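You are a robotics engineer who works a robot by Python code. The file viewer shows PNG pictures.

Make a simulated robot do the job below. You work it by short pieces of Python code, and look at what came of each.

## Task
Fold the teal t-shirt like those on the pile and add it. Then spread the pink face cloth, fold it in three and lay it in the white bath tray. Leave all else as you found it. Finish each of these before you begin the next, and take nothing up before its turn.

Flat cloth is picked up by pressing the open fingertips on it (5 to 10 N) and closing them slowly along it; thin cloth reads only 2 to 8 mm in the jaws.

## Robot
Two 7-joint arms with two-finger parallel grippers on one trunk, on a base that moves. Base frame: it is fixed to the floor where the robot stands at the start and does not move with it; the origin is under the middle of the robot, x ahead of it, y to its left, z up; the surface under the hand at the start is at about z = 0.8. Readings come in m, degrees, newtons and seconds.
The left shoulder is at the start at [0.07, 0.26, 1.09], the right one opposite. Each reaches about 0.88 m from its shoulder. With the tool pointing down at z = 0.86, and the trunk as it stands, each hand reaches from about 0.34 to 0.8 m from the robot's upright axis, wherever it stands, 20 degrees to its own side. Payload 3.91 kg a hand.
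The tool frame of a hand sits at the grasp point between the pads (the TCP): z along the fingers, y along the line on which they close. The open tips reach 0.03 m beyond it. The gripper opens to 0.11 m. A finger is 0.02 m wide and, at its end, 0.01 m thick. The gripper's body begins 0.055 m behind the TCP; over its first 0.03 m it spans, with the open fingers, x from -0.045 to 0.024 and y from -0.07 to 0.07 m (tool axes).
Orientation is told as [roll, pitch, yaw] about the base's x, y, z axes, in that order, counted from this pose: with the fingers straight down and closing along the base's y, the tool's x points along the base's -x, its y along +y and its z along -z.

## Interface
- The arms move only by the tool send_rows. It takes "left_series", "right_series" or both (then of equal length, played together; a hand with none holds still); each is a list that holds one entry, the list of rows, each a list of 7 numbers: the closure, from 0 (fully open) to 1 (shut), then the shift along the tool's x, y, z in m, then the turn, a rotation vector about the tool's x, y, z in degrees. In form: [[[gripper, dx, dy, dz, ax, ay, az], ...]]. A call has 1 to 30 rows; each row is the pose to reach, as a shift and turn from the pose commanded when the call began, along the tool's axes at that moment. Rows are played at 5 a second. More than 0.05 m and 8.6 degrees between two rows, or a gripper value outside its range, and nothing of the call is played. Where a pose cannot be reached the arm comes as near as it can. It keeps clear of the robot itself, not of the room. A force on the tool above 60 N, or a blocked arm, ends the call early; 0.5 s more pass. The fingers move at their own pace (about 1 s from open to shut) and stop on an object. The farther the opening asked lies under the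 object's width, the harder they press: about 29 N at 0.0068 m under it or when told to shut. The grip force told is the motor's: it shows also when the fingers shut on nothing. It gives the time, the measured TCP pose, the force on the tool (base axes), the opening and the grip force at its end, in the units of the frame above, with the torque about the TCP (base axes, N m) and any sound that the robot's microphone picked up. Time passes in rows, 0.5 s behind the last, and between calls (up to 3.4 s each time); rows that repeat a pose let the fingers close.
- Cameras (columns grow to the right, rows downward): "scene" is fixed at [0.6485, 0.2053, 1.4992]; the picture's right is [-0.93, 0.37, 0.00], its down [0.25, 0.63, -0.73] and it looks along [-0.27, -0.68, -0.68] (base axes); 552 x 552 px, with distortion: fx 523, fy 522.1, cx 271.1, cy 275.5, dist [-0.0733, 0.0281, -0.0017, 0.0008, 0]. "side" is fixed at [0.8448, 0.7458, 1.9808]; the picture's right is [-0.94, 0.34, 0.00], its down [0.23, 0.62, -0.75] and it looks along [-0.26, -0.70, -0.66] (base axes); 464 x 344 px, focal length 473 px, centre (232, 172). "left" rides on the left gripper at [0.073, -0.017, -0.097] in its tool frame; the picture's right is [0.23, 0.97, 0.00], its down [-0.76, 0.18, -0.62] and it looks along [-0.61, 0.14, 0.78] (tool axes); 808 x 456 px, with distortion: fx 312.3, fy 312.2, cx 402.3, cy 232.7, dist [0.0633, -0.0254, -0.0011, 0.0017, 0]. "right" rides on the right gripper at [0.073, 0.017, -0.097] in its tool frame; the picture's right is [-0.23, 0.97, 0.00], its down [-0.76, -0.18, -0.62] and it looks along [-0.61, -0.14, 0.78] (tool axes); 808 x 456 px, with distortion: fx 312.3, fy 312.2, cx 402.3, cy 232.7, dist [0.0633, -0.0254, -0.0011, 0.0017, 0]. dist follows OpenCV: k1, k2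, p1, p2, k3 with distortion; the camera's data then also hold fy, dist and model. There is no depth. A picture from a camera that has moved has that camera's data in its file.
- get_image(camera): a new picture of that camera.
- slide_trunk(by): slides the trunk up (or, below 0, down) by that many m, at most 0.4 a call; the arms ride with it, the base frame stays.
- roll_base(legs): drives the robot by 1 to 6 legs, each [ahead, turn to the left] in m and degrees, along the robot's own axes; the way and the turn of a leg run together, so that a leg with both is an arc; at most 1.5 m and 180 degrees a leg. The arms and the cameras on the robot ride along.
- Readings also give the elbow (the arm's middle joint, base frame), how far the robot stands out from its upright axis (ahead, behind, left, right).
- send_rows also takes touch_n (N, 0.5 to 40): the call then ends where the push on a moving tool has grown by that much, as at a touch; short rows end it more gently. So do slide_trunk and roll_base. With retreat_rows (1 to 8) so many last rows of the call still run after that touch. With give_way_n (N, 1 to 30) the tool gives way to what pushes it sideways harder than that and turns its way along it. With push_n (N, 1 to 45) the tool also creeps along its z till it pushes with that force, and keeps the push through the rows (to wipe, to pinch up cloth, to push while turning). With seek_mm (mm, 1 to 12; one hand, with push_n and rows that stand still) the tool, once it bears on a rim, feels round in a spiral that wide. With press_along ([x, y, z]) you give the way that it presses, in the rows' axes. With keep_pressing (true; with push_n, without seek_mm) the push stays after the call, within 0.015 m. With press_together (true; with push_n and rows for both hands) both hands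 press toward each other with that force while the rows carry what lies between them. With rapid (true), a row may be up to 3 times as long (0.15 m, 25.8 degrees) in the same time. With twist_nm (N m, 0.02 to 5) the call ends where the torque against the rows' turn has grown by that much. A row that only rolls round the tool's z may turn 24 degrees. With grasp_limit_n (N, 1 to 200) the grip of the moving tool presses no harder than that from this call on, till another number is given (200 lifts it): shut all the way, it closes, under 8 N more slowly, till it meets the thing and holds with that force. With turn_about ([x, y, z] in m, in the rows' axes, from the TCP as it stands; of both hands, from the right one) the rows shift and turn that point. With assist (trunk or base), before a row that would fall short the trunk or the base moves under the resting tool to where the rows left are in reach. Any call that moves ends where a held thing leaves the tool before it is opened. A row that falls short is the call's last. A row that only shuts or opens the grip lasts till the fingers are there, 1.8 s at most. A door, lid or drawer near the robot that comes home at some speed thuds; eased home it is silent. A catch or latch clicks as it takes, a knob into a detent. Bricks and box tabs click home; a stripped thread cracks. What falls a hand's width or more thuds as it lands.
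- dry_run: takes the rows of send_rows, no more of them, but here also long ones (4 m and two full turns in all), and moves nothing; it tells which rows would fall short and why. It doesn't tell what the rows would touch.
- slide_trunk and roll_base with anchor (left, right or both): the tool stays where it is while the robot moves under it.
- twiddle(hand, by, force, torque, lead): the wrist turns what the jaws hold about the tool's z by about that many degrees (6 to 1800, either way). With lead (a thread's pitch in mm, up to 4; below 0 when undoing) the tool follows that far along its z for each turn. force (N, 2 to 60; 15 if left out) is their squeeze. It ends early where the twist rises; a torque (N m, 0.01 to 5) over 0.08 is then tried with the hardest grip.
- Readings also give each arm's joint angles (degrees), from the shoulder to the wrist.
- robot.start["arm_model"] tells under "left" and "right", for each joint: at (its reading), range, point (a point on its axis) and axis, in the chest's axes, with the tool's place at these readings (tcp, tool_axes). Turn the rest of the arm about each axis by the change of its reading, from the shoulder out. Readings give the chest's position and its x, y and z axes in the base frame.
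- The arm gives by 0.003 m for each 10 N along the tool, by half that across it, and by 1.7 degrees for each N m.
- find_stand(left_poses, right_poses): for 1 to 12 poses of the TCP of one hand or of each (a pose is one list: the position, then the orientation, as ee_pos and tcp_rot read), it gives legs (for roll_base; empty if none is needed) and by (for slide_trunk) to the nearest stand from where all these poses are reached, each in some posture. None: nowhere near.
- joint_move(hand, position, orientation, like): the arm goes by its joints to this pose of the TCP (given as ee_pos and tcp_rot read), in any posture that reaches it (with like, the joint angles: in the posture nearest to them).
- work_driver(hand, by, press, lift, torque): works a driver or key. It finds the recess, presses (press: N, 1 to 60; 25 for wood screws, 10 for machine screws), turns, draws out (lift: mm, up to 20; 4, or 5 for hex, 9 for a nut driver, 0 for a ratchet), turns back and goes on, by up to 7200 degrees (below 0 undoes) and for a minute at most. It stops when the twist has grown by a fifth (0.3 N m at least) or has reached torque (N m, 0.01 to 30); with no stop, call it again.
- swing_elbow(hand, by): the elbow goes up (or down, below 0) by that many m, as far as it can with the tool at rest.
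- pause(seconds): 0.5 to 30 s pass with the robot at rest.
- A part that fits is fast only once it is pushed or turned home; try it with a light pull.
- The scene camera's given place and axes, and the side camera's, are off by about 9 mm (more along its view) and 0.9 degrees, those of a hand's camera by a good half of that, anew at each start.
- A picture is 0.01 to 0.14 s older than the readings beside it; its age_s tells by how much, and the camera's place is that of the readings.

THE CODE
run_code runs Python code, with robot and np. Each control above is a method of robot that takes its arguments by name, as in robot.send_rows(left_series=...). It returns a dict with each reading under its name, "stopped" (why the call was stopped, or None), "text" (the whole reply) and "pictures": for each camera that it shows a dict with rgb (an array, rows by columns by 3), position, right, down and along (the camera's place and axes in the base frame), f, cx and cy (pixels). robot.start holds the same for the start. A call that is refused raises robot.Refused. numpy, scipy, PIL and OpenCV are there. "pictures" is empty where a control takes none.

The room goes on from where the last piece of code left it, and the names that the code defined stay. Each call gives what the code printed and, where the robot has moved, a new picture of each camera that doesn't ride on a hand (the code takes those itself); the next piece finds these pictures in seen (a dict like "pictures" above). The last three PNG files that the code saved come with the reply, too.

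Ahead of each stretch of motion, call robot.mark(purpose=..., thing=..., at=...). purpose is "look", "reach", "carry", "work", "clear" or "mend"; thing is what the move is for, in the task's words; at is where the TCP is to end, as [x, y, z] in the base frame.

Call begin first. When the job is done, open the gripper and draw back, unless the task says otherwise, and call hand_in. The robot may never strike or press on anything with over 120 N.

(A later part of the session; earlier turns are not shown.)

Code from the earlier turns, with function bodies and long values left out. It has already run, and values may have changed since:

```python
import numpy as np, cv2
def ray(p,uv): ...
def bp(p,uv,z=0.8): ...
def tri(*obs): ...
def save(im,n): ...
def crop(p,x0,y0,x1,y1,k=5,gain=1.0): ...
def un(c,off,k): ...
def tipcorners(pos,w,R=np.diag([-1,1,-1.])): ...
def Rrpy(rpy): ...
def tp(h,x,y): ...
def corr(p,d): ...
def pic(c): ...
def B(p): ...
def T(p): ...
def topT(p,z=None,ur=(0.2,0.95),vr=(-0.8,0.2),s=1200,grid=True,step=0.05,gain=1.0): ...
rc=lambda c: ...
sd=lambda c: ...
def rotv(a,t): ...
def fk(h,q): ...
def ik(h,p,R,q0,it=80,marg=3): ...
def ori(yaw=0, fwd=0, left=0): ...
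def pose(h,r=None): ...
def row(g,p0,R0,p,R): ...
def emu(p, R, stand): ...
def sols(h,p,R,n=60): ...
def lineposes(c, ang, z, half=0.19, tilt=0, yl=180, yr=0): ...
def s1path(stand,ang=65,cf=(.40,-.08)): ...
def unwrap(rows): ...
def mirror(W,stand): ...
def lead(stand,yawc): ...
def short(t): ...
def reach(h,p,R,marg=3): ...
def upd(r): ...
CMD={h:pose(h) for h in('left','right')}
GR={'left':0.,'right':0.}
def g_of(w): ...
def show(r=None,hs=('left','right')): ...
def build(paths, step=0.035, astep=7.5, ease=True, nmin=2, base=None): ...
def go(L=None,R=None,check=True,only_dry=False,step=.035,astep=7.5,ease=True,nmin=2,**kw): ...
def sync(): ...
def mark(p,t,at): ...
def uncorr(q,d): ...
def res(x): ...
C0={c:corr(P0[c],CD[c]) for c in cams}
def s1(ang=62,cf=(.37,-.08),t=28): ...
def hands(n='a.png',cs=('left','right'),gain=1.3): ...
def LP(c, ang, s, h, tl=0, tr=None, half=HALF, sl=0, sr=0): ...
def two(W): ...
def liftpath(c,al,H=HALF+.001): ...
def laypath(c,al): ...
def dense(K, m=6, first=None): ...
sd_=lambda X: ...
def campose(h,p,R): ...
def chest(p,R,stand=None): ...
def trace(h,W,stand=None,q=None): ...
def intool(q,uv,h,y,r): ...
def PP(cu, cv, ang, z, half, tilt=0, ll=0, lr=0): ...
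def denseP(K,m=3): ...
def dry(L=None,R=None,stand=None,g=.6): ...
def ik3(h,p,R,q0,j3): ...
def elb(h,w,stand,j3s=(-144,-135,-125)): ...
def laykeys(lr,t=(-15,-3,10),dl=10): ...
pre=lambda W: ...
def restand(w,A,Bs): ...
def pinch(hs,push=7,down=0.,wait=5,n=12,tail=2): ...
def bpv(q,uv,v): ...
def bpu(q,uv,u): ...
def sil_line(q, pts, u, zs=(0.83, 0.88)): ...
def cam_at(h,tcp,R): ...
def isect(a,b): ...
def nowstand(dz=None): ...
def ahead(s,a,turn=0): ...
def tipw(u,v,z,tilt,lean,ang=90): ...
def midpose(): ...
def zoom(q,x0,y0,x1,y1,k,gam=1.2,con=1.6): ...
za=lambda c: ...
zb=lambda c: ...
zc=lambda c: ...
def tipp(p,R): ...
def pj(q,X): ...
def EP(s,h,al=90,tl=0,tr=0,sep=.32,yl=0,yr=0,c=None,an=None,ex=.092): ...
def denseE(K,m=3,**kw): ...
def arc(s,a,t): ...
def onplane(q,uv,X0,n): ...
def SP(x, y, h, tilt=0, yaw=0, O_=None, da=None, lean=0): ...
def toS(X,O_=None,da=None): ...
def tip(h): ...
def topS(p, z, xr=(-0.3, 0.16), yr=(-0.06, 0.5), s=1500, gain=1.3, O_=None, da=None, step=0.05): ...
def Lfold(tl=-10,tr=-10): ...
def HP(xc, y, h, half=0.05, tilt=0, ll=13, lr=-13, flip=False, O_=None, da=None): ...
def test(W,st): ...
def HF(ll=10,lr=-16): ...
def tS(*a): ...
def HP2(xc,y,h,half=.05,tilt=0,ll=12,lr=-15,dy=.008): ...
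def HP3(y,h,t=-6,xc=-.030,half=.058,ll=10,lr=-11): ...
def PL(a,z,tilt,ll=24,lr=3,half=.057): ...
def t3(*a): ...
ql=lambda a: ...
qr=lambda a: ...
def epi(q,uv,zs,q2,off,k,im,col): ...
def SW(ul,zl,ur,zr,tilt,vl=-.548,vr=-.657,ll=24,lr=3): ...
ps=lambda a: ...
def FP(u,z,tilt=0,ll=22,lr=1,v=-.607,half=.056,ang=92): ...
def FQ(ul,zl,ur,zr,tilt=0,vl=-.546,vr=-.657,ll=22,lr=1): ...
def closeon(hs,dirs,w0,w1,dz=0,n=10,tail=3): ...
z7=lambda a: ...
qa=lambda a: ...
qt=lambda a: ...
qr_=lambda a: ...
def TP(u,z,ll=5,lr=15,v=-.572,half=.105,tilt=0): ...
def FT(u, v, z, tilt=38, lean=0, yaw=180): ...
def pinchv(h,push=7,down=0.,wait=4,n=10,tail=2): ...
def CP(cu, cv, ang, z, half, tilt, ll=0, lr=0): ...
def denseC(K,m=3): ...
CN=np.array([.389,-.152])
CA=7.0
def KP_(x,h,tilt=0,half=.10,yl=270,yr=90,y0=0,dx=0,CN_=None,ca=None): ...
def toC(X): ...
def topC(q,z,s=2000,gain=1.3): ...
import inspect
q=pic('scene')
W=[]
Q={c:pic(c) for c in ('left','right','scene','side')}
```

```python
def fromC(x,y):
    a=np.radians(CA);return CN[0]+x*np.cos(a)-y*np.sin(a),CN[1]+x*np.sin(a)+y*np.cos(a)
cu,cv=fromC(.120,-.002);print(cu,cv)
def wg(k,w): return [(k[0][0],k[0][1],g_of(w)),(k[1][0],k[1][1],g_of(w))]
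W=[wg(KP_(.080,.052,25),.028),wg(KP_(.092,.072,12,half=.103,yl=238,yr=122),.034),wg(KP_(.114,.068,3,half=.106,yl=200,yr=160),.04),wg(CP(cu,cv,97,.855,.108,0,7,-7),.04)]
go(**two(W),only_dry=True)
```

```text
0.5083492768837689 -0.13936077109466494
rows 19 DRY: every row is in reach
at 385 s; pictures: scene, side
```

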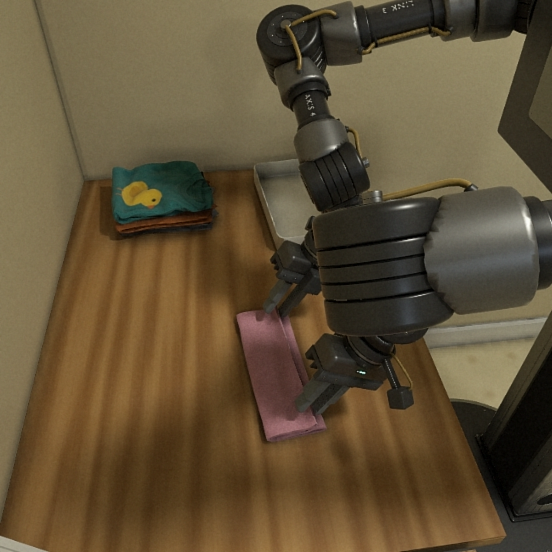

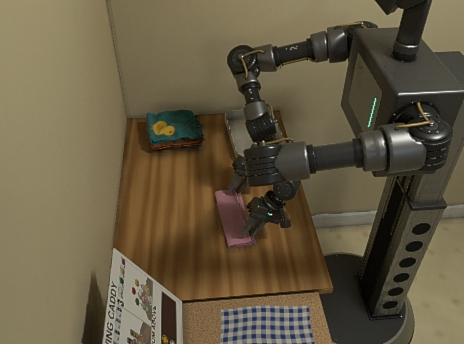

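```python
mark('reach','pink face cloth',W[-1][0][0])
r=go(**two(W)); show()
Q=hands('h.png'); Q['scene']=pic('scene')
save(zoom(Q['scene'],210,280,350,460,5),'a.png')
save(np.hstack([topC(Q['left'],.812),topC(Q['right'],.812)]),'b.png')
```

```text
t 389.2 stopped: None base [-0.0274, -0.1424, -15.4] chest z 1.2931
  left TCP [ 0.4962 -0.0283  0.8815] tip [ 0.4966 -0.0318  0.8517] z [ 0.01 -0.12 -0.99] x [ 0.99  0.12 -0.  ] F [ 0.9 -0.5  0. ] w 0.0392 gf 0.0 q [91, 15, -126, 99, -48, -4, -1] elb [0.45 0.19 1.28]
  right TCP [ 0.5234 -0.2514  0.8794] tip [ 0.5228 -0.2481  0.8496] z [-0.02  0.11 -0.99] x [ 0.99  0.13 -0.01] F [-1.7 -0.6 -2.9] w 0.0398 gf 0.0 q [90, 12, -124, 90, -50, 2, -20] elb [ 0.45 -0.46  1.27]
at 389 s; pictures: scene, side, h.png, a.png, b.png
```

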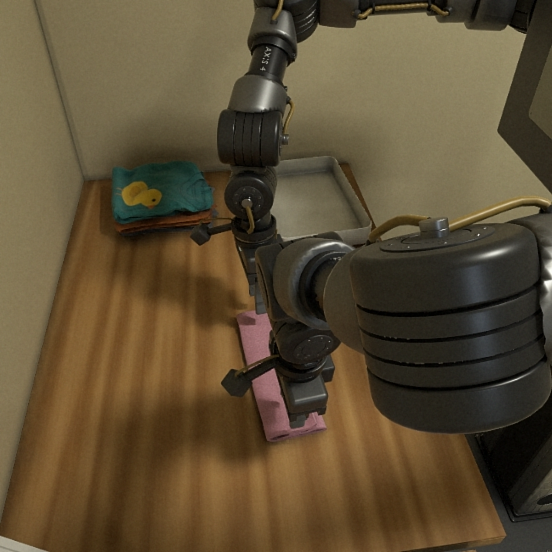

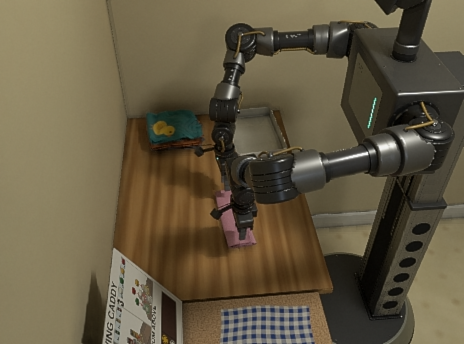

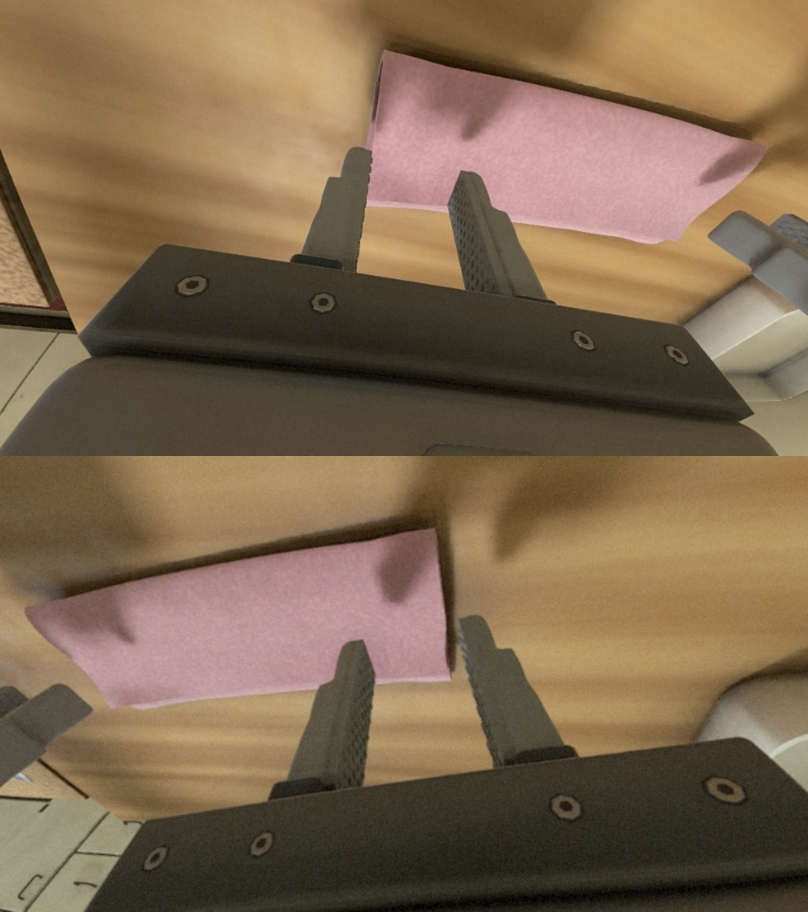

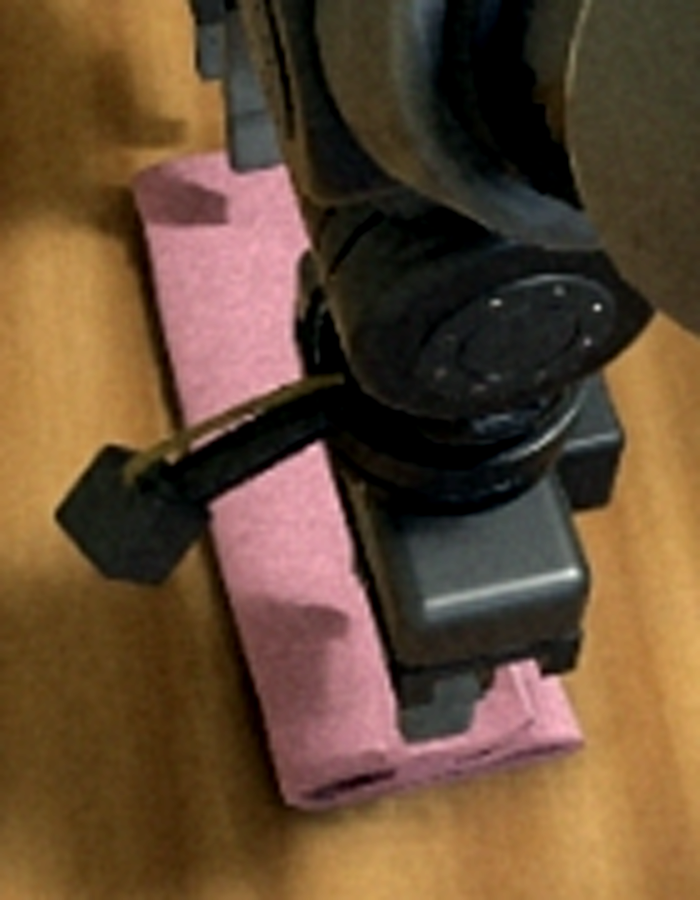

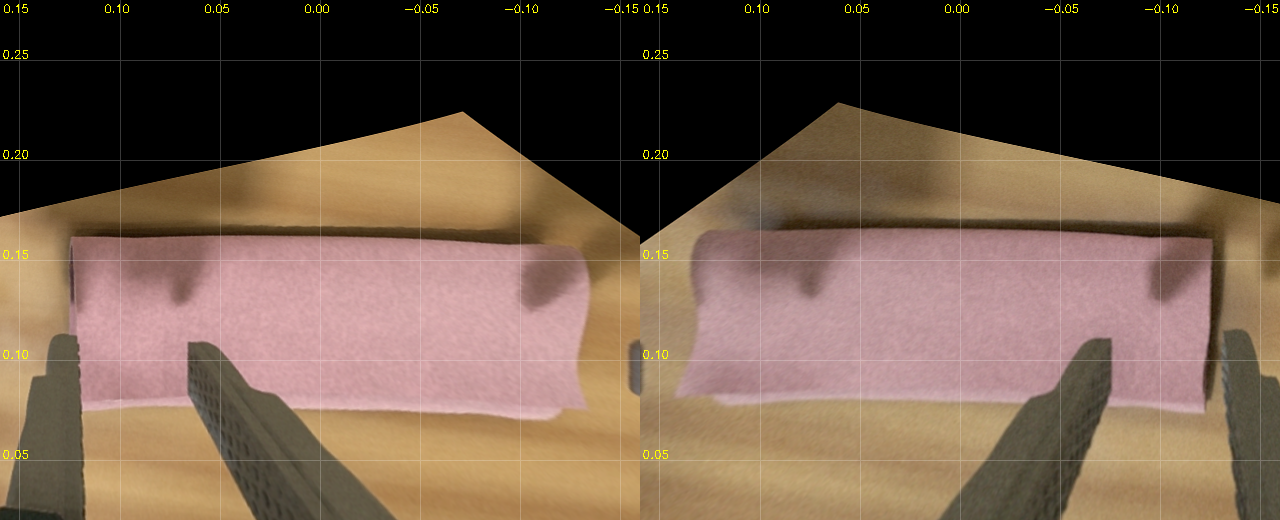

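```python
S=pic('scene');D=pic('side')
save(np.hstack([zoom(S,240,140,390,270,5,con=1.3),zoom(C0['scene'],240,140,390,270,5,con=1.3)]),'a.png')
save(np.hstack([topT(S,.848,(.2,.56),(-.78,-.38),1500,gain=1.3),topT(C0['scene'],.848,(.2,.56),(-.78,-.38),1500,gain=1.3)]),'b.png')
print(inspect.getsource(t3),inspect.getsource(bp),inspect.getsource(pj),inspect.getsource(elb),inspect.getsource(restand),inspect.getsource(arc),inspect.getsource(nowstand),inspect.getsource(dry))
```

```text
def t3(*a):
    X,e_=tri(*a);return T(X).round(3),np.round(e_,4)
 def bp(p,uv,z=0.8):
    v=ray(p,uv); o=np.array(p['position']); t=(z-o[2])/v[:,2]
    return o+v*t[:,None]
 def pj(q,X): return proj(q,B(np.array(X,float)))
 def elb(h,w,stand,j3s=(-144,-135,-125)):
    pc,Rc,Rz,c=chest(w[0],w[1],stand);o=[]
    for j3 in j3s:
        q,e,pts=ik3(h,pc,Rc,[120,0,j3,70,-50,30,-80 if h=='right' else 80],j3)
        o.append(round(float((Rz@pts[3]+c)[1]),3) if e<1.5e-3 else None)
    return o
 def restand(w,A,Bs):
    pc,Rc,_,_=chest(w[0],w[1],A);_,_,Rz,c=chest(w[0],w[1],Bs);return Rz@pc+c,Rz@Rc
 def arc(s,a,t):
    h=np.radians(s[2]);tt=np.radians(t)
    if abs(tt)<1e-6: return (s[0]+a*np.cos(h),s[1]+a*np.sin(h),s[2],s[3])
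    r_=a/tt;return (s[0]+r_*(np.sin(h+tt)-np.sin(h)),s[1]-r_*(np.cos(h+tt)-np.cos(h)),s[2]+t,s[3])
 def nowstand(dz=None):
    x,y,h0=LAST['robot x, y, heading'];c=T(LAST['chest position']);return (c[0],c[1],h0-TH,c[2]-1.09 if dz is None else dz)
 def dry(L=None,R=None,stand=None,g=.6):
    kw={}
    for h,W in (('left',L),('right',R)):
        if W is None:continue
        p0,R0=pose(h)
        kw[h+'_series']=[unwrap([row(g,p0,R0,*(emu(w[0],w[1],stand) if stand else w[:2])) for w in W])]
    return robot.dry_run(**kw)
at 389 s; pictures: a.png, b.png
```

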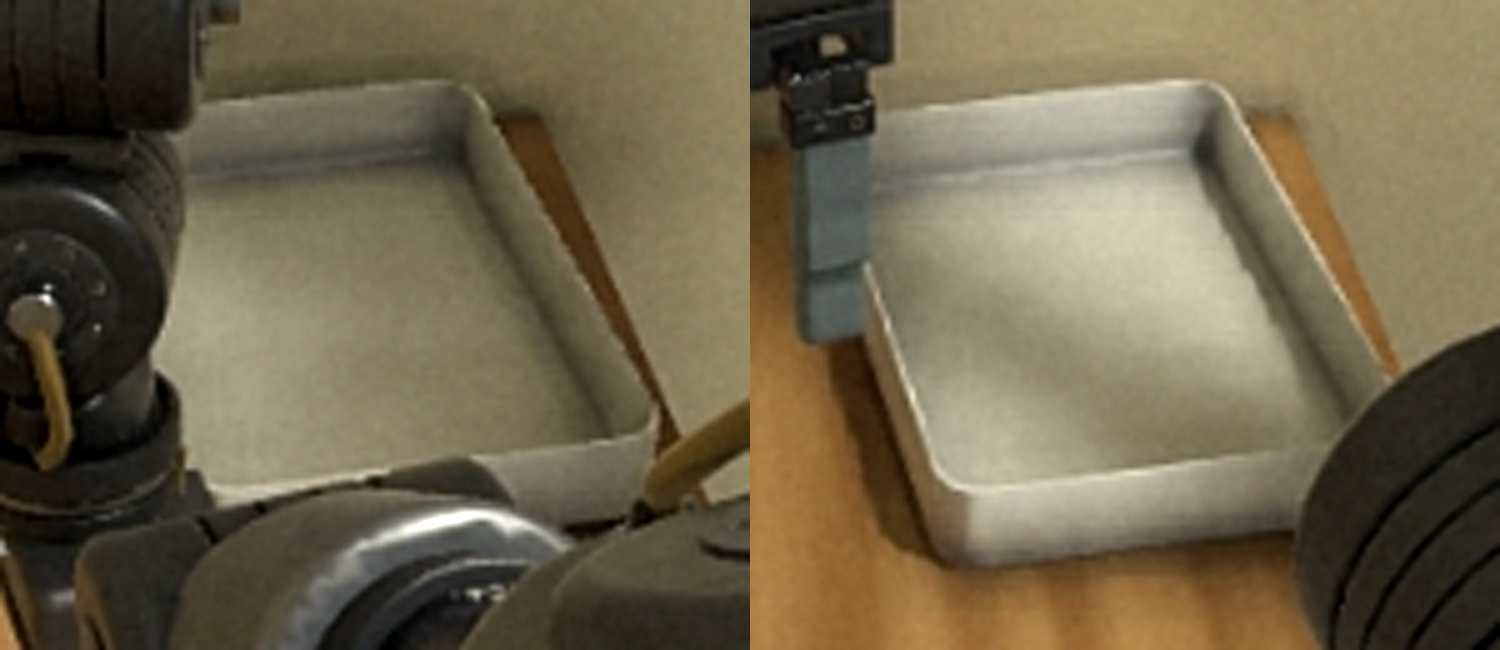

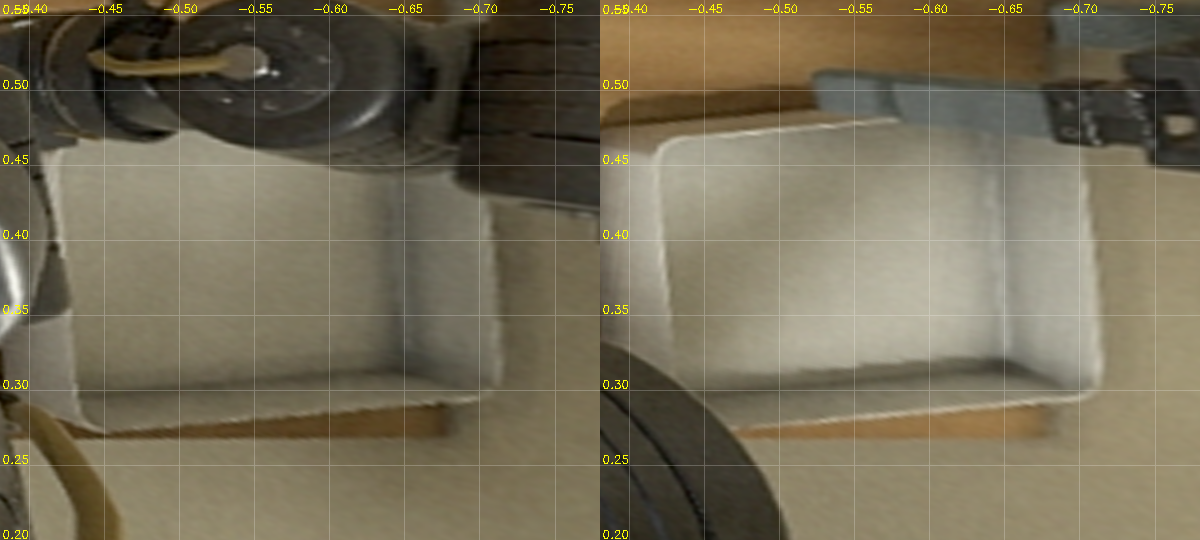

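```python
cu,cv=fromC(.121,-.001)
W=[wg(CP(cu,cv,97,.822,.106,0,9,-9),.05)]
# check that the hands may come as close as the pinch will bring them
print(test([CP(cu,cv,97,.81,.106,0,9,-9),CP(cu,cv,97,.81,.084,0,9,-9),CP(cu,cv,97,.9,.084,0,7,-3)],None))
mark('reach','pink face cloth',W[-1][0][0])
r=go(**two(W),nmin=4); show()
for h in ('left','right'): print(h,toC(tip(h)))
Q=hands('h.png')
```

```text
every row is in reach
t 390.9 stopped: None base [-0.0274, -0.1424, -15.4] chest z 1.2925
  left TCP [ 0.4968 -0.0281  0.8479] tip [ 0.4972 -0.0326  0.8183] z [ 0.01 -0.15 -0.99] x [ 0.99  0.12 -0.01] F [ 1.  -0.6  0.1] w 0.0498 gf 0.0 q [86, 16, -125, 96, -46, -6, -6] elb [0.45 0.2  1.25]
  right TCP [ 0.5245 -0.2497  0.847 ] tip [ 0.5238 -0.2452  0.8174] z [-0.02  0.15 -0.99] x [ 0.99  0.13 -0.  ] F [-1.6 -0.3 -2.9] w 0.0502 gf 0.0 q [86, 13, -124, 86, -47, 2, -24] elb [ 0.45 -0.46  1.25]
left [0.1219 0.1053]
right [ 0.1225 -0.1089]
at 391 s; pictures: scene, side, h.png
```

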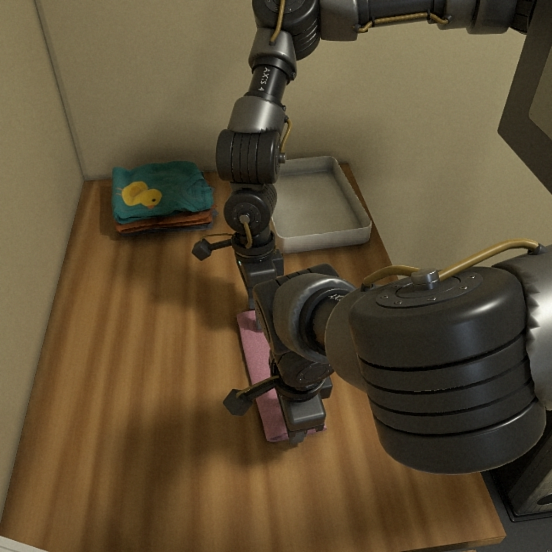

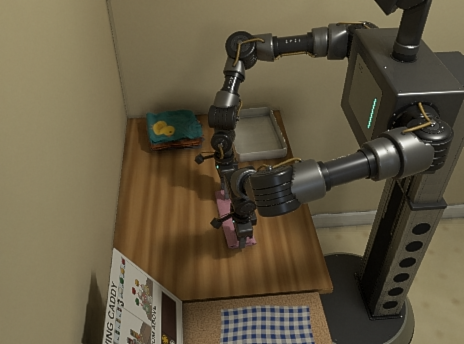

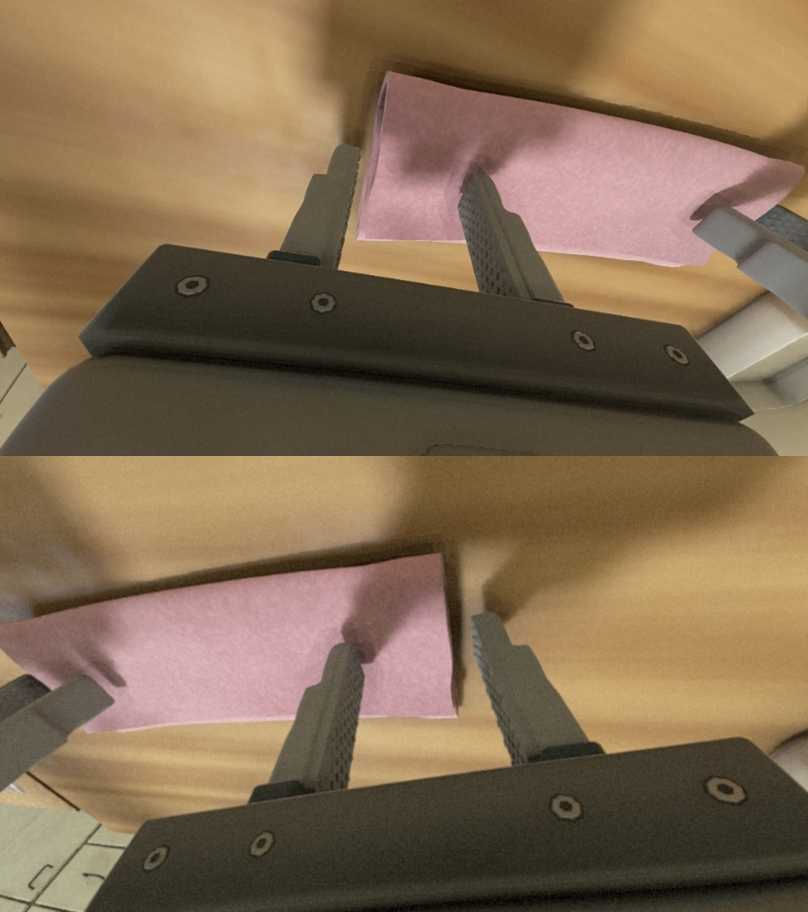

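```python
a=np.radians(97);dax=np.array([np.cos(a),np.sin(a),0.])
kw={}
ws=[.05]*5+list(np.linspace(.05,0,12)[1:])+[0]*2
for h,sg in(('left',-1),('right',1)):
    R_=CMD[h][1];rows=[]
    for i,w in enumerate(ws):
        s=.95*(.05-max(w,.012))/2
        d=R_.T@(sg*s*dax)+np.array([0,0,.008*min(1,(i+1)/2)])
        rows.append([float(g_of(w)),*map(float,d),0,0,0])
    kw[h+'_series']=[rows]
mark('reach','pink face cloth',pose('left')[0]+np.array([0,-.018,-.012]))
r=upd(robot.send_rows(push_n=7,**kw))
for h in('left','right'): GR[h]=1.;CMD[h]=pose(h)
show()
for h in ('left','right'): print(h,toC(tip(h)))
Q=hands('h.png')
save(np.vstack([zoom(Q['left'],280,60,580,280,3,gam=1.3),zoom(Q['right'],250,80,550,300,3,gam=1.4)]),'a.png')
```

```text
t 395.3 stopped: None base [-0.0274, -0.1424, -15.4] chest z 1.2925
  left TCP [ 0.4985 -0.0488  0.8407] tip [ 0.4991 -0.0536  0.8111] z [ 0.02 -0.16 -0.99] x [ 0.99  0.12 -0.  ] F [ 1.  -1.3  8. ] w 0.0116 gf 29.0 q [85, 14, -124, 93, -46, -6, -6] elb [0.45 0.18 1.24]
  right TCP [ 0.5203 -0.2286  0.8374] tip [ 0.5198 -0.224   0.8078] z [-0.02  0.15 -0.99] x [0.99 0.13 0.  ] F [-3.2 -0.5  7.2] w 0.014 gf 21.1 q [84, 10, -123, 84, -47, 1, -23] elb [ 0.45 -0.45  1.24]
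left [0.1212 0.0842]
right [ 0.121  -0.0874]
at 395 s; pictures: scene, side, h.png, a.png
```

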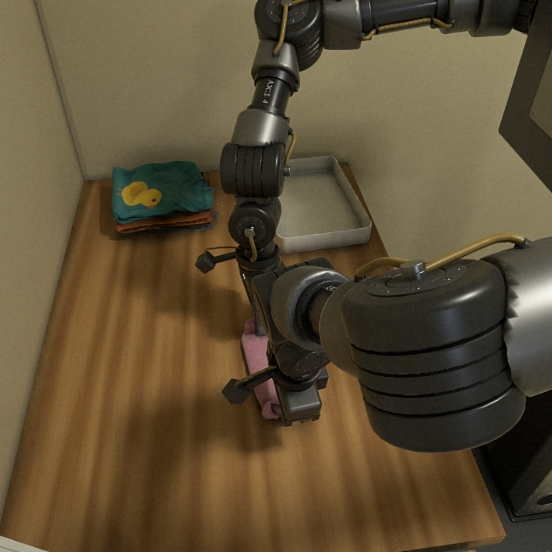

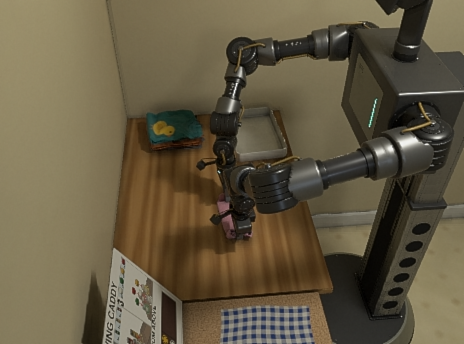

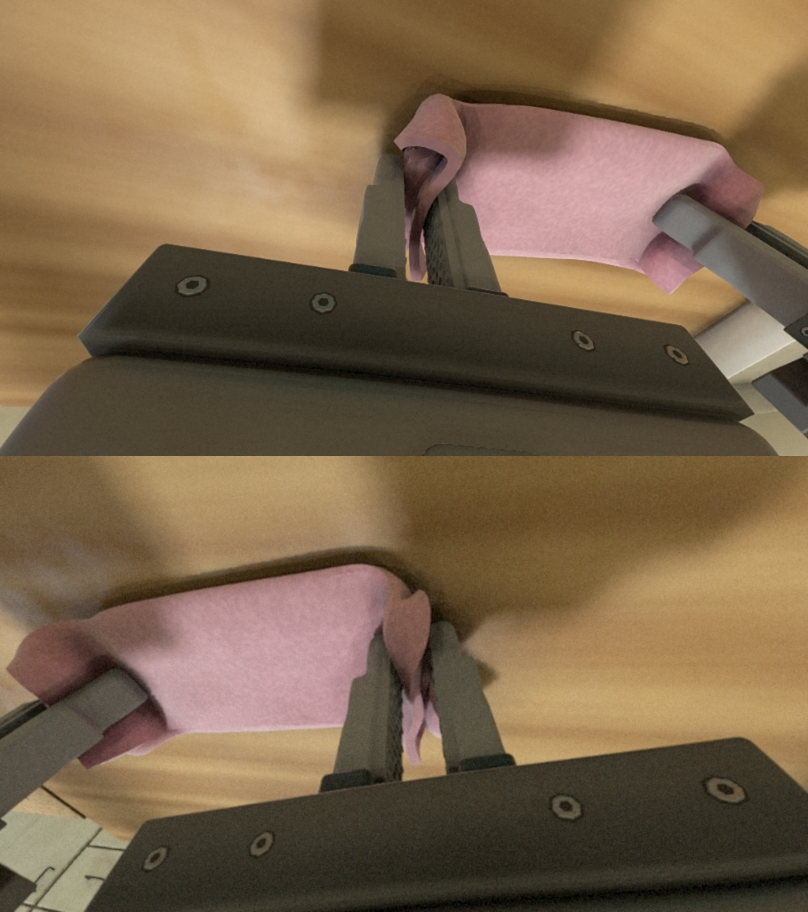

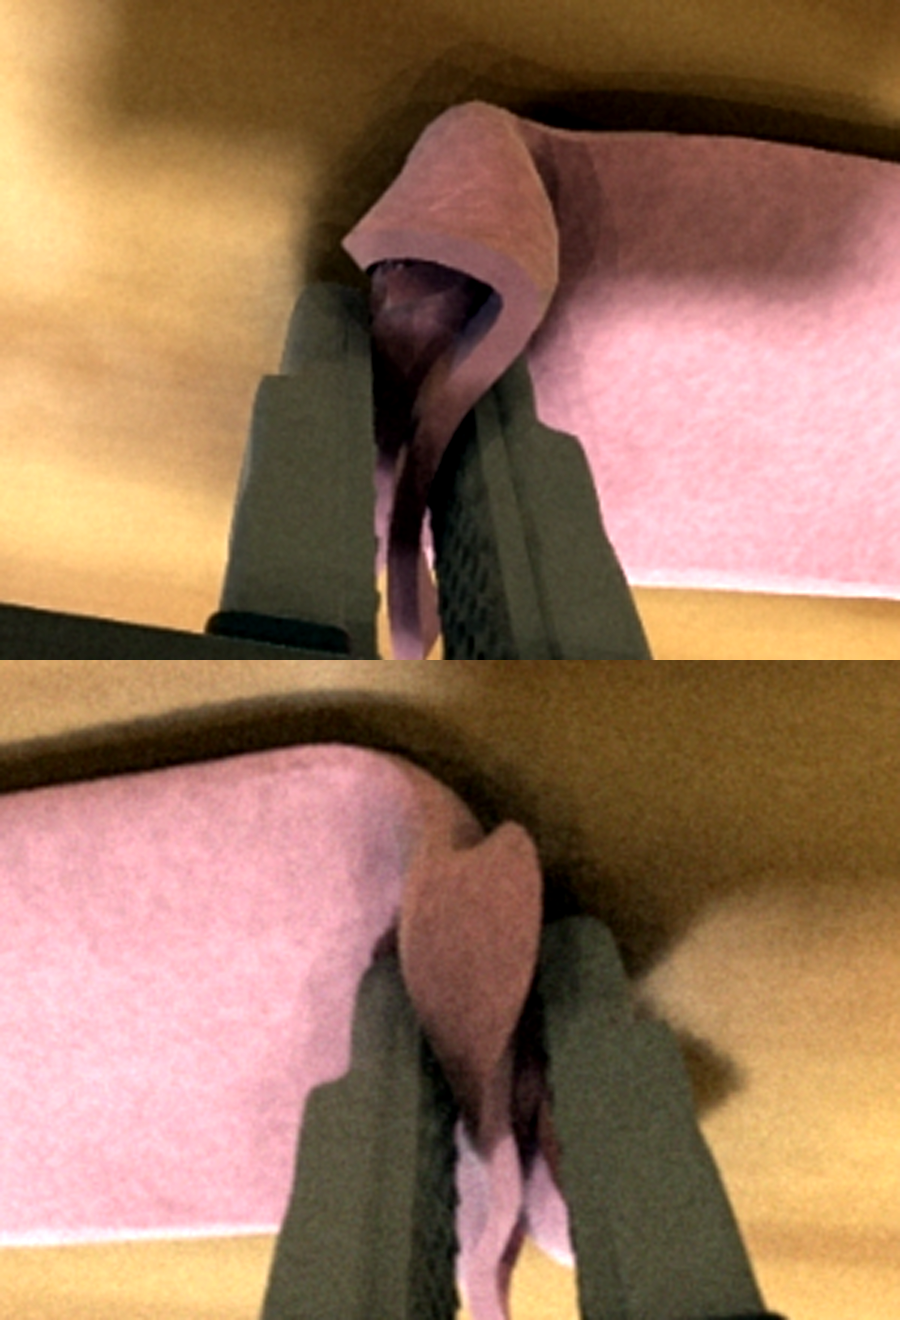

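```python
S1=nowstand();print(S1,midpose())
for hd in(-40,-46,-52):
    S2=(S1[0],S1[1],hd,S1[3])
    for ll,lr in((9,-9),(9,0),(6,4)):
        top_=CP(.381,-.568,94.7,.91,.087,0,ll,lr);low=CP(.381,-.568,94.7,.812,.087,0,ll,lr)
        print(hd,ll,lr,test([top_,low],S2),'elb top',elb('right',top_[1],S2,(-140,-125,-115)),'low',elb('right',low[1],S2,(-140,-125,-115)))
```

```text
(np.float64(0.006757037799998044), np.float64(-0.14442642569893294), -0.3000000000000007, np.float64(0.2024999999999999)) (np.float64(0.5094217340603494), np.float64(-0.13883631827549037), np.float64(96.93339059591236), np.float64(0.8094278113845876), np.float64(0.08584469504845353))
-40 9 -9 every row is in reach elb top [-0.642, -0.65, -0.653] low [-0.622, -0.618, -0.61]
-40 9 0 every row is in reach elb top [-0.633, -0.649, -0.655] low [-0.62, -0.627, -0.629]
-40 6 4 every row is in reach elb top [-0.628, -0.646, -0.653] low [-0.616, -0.627, -0.63]
-46 9 -9 every row is in reach elb top [-0.608, -0.602, -0.586] low [None, None, None]
-46 9 0 every row is in reach elb top [-0.604, -0.614, -0.615] low [-0.581, -0.573, -0.557]
-46 6 4 every row is in reach elb top [-0.6, -0.613, -0.617] low [-0.581, -0.581, -0.578]
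-52 9 -9 right hand would fall short: row 1, 2 (row 1: joint 3 at its end ; short by 0.003 m and 1.0 degrees; another posture of the arm reaches the last pose; ) elb top [None, None, None] low [None, None, None]
-52 9 0 right hand would fall short: row 2 (row 2: joint 2, 3 at its end ; short by 0.025 m and 0.0 degrees; another posture of the arm reaches the last pose; ) elb top [-0.565, -0.55, None] low [None, None, None]
-52 6 4 right hand would fall short: row 2 (row 2: joint 2, 3 at its end ; short by 0.008 m and 0.0 degrees; another posture of the arm reaches the last pose; ) elb top [-0.566, -0.566, -0.56] low [None, None, None]
at 395 s; pictures: scene, side
```

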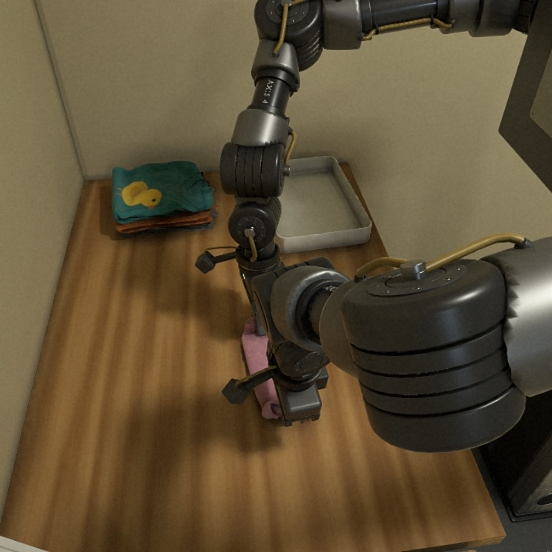

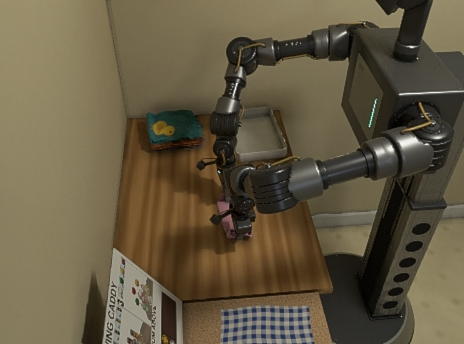

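```python
S2=(S1[0],S1[1],-43.,S1[3])
top_=CP(.381,-.568,94.7,.91,.087,0,9,3)
tl=[restand(w,S2,S1) for w in top_]
ct=(tl[0][0]+.03*tl[0][1][:,2]+tl[1][0]+.03*tl[1][1][:,2])/2;print(ct)
K=[(.5094,-.1388,97,.812,.086,0,9,-9),(.5104,-.140,97.5,.85,.0865,0,9,-8),(.53,-.16,111,.895,.087,0,9,-3),(ct[0],ct[1],94.7+42.7,.913,.087,0,9,3)]
W=denseC(K,3)
print(np.round(W[-1][1][0]-tl[1][0],4),np.round(W[-1][0][0]-tl[0][0],4))
mark('carry','pink face cloth',W[-1][0][0])
r=go(**two(W),step=.025,astep=6); show()
Q=hands('h.png')
```

```text
[ 0.56904417 -0.20192034  0.91      ]
[ 0.    -0.     0.003] [0.    0.    0.003]
t 398.0 stopped: None base [-0.0274, -0.1424, -15.4] chest z 1.2945
  left TCP [ 0.5032 -0.1407  0.9389] tip [ 0.5067 -0.1438  0.9093] z [ 0.12 -0.1  -0.99] x [0.68 0.74 0.  ] F [ 4.5 -4.  -0.2] w 0.0104 gf 27.3 q [91, 3, -112, 95, -62, -8, 49] elb [0.46 0.1  1.29]
  right TCP [ 0.6318 -0.2588  0.9381] tip [ 0.6327 -0.2598  0.9081] z [ 0.03 -0.03 -1.  ] x [ 0.68  0.73 -0.01] F [-5.   2.5 -2.2] w 0.0106 gf 28.9 q [95, 1, -129, 63, -57, 19, -71] elb [ 0.46 -0.39  1.31]
at 398 s; pictures: scene, side, h.png
```

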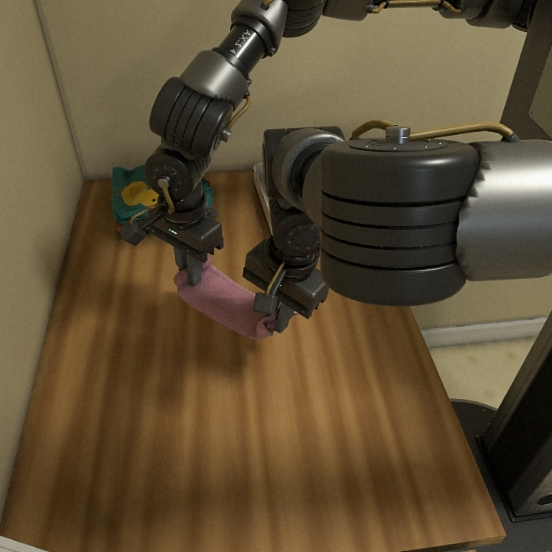

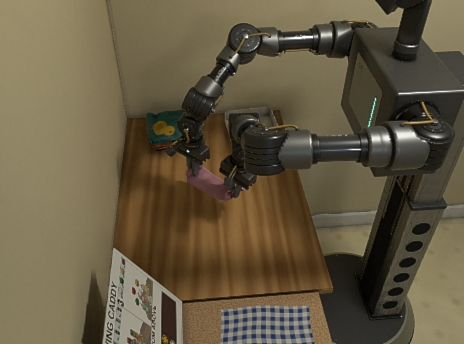

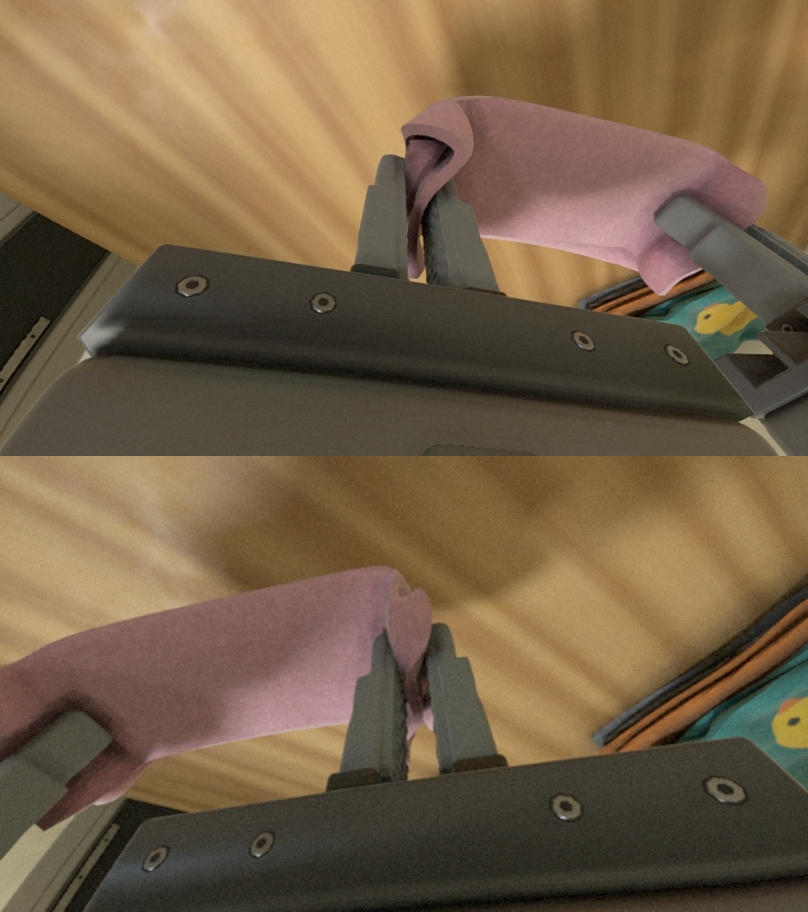

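```python
mark('carry','pink face cloth',top_[0][0])
upd(robot.roll_base(legs=[[0,-42.7]]));sync();show();print(midpose())
Q=hands('h.png')
save(np.hstack([topT(Q['left'],.848,(.2,.56),(-.78,-.38),1500,gain=1.3),topT(Q['right'],.848,(.2,.56),(-.78,-.38),1500,gain=1.3)]),'b.png')
```

```text
t 400.8 stopped: None base [-0.0261, -0.1423, -57.6] chest z 1.2945
  left TCP [ 0.3785 -0.4737  0.9388] tip [ 0.3791 -0.4785  0.9092] z [ 0.02 -0.16 -0.99] x [0.99 0.1  0.  ] F [ 1.1 -5.6  0. ] w 0.0104 gf 26.2 q [91, 3, -112, 95, -62, -8, 50] elb [ 0.51 -0.26  1.29]
  right TCP [ 0.3943 -0.6472  0.9386] tip [ 0.3942 -0.6486  0.9086] z [-0.   -0.05 -1.  ] x [ 1.    0.09 -0.01] F [-2.7  5.2 -2.6] w 0.01 gf 27.3 q [95, 1, -129, 64, -58, 19, -71] elb [ 0.18 -0.62  1.31]
(np.float64(0.3866527899544689), np.float64(-0.5635370878137983), np.float64(95.09519912516562), np.float64(0.9089130610541), np.float64(0.08540010912028655))
at 401 s; pictures: scene, side, h.png, b.png
```

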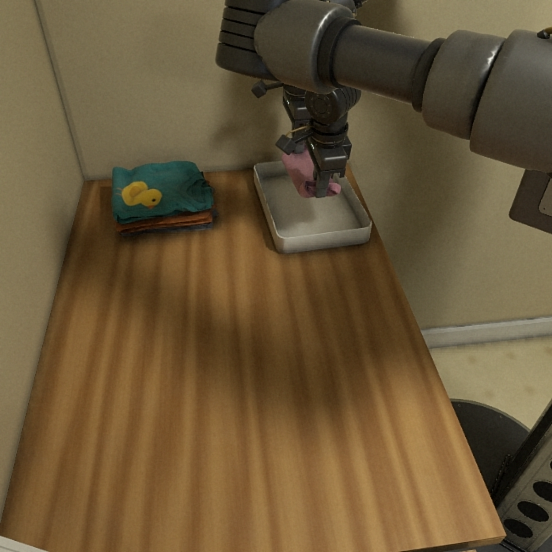

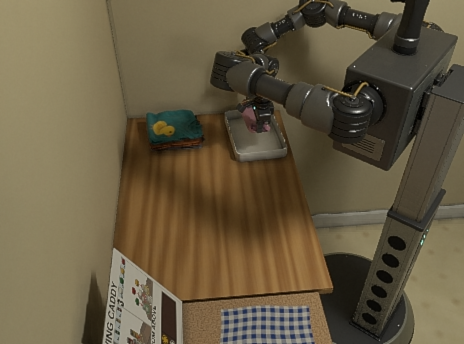

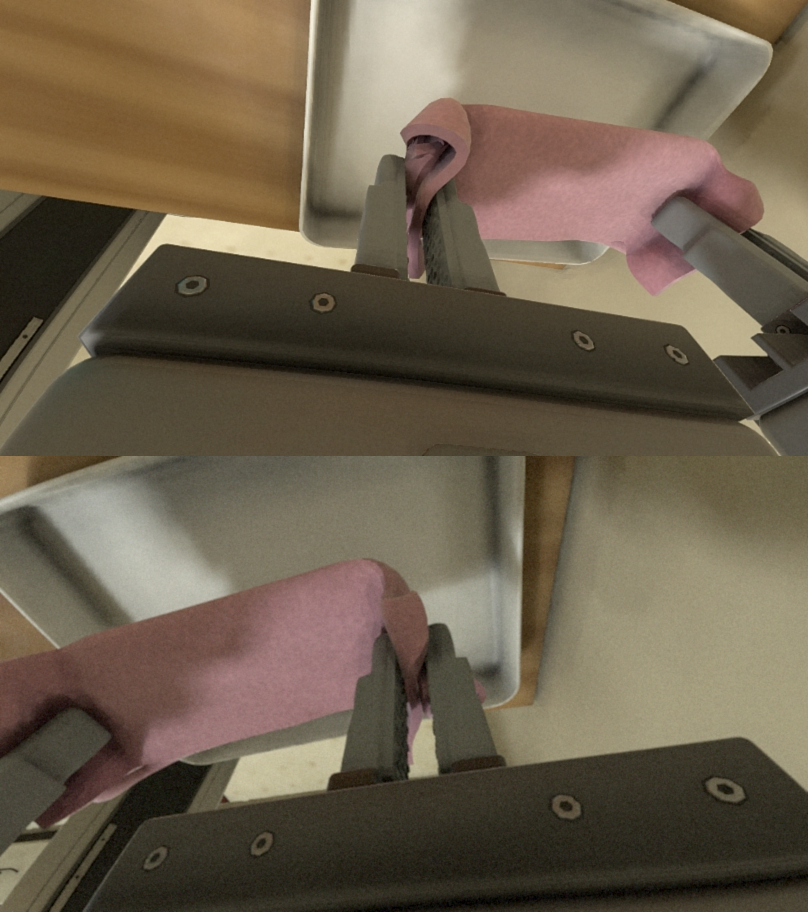

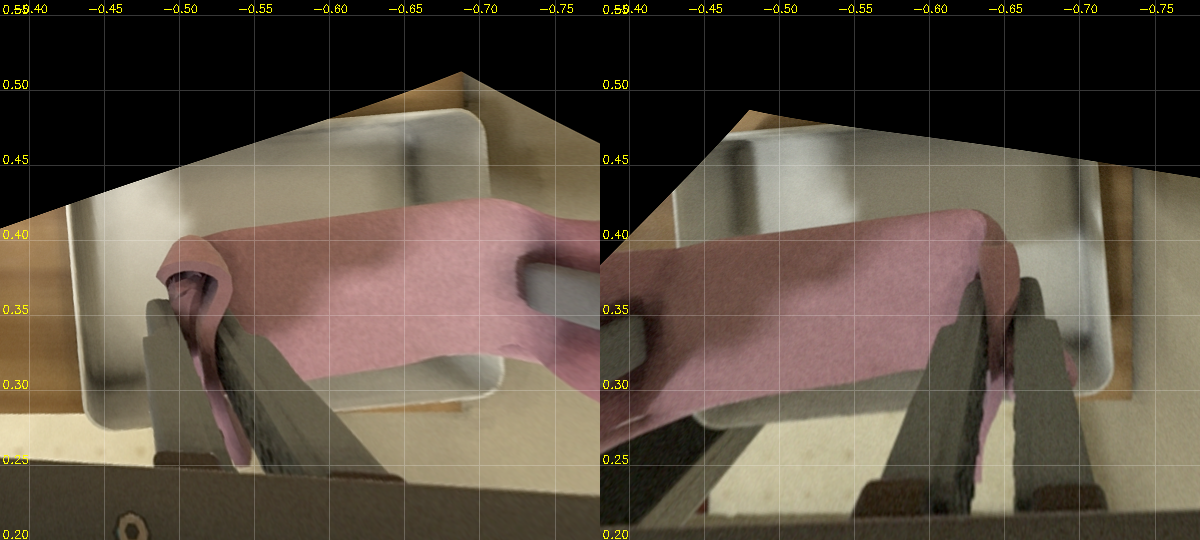

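```python
K=[(.3867,-.5635,95.1,.911,.0865,0,9,3),(.383,-.569,94.8,.865,.085,0,7,3),(.381,-.571,94.7,.819,.0845,0,5,3)]
W=denseC(K,2)
mark('carry','pink face cloth',W[-1][0][0])
r=go(**two(W),step=.016,astep=5); show();print(midpose())
Q=hands('h.png')
```

```text
t 402.6 stopped: None base [-0.0261, -0.1423, -57.6] chest z 1.2949
  left TCP [ 0.3746 -0.4842  0.8506] tip [ 0.3749 -0.4871  0.8207] z [ 0.01 -0.1  -1.  ] x [1.   0.09 0.  ] F [ 1.4 -2.7  3.1] w 0.0104 gf 25.5 q [82, -3, -117, 79, -58, -7, 40] elb [ 0.48 -0.28  1.23]
  right TCP [ 0.388  -0.6527  0.8502] tip [ 0.388  -0.6541  0.8202] z [ 0.   -0.05 -1.  ] x [ 1.    0.09 -0.  ] F [-1.9  2.8 -0.9] w 0.01 gf 26.3 q [83, 0, -127, 52, -57, 13, -79] elb [ 0.18 -0.62  1.23]
(np.float64(0.381), np.float64(-0.571), np.float64(94.69999999999997), np.float64(0.8189999999999998), np.float64(0.08449999999999996))
at 403 s; pictures: scene, side, h.png
```

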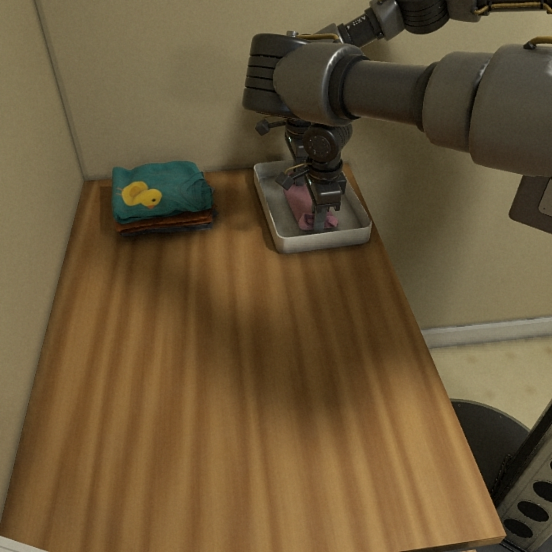

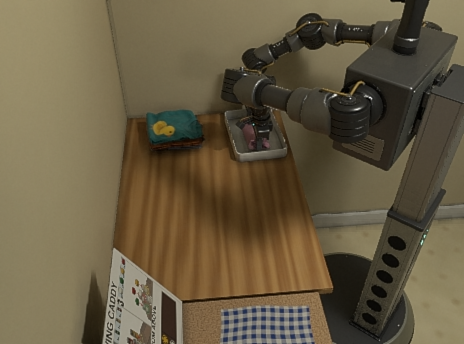

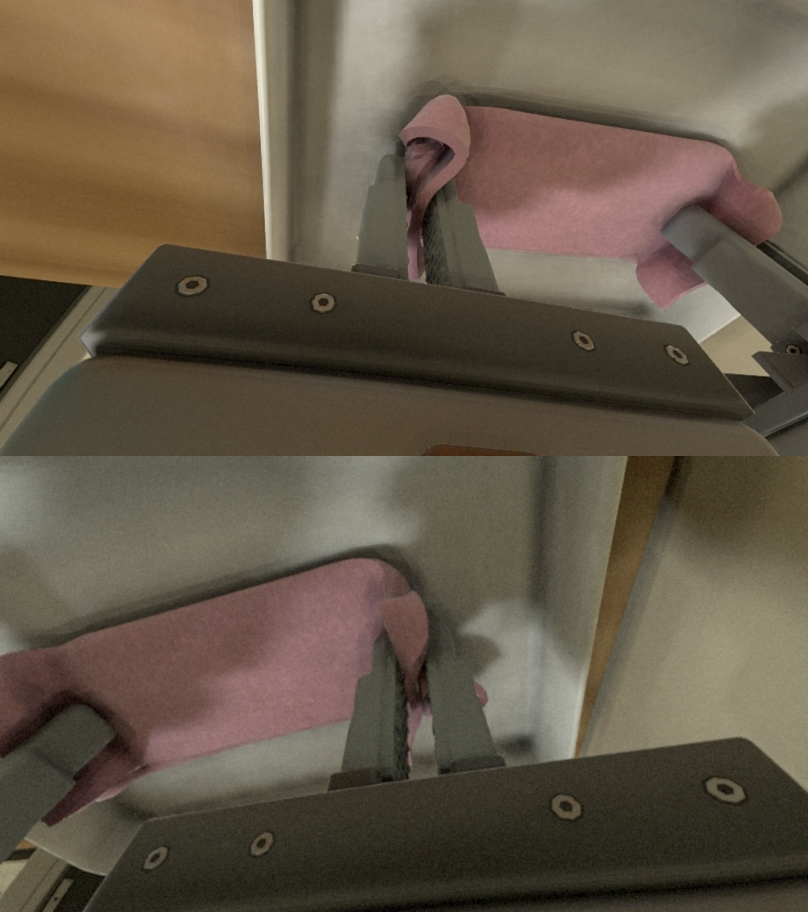

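```python
W=[wg(CP(.381,-.571,94.7,.8195,.0845,0,5,3),.013),wg(CP(.381,-.571,94.7,.821,.0905,0,5,3),.026),wg(CP(.381,-.571,94.7,.842,.096,0,5,3),.030)]
mark('clear','pink face cloth',W[-1][0][0])
r=go(**two(W),step=.008,astep=5,ease=False,nmin=7); show()
Q=hands('h.png')
save(zoom(pic('scene'),240,140,390,270,5,con=1.3),'a.png')
```

```text
t 405.0 stopped: None base [-0.0263, -0.142, -57.6] chest z 1.2948
  left TCP [ 0.3726 -0.4719  0.8716] tip [ 0.3729 -0.4745  0.8417] z [ 0.01 -0.09 -1.  ] x [1.   0.08 0.  ] F [ 0.3 -1.   0.1] w 0.03 gf 0.1 q [84, -1, -115, 85, -61, -7, 43] elb [ 0.49 -0.28  1.24]
  right TCP [ 0.3887 -0.6642  0.8722] tip [ 0.3888 -0.6658  0.8422] z [ 0.   -0.06 -1.  ] x [ 1.    0.09 -0.  ] F [-1.7  0.6 -2.2] w 0.0304 gf 0.6 q [86, 1, -126, 53, -58, 14, -79] elb [ 0.18 -0.62  1.25]
at 405 s; pictures: scene, side, h.png, a.png
```

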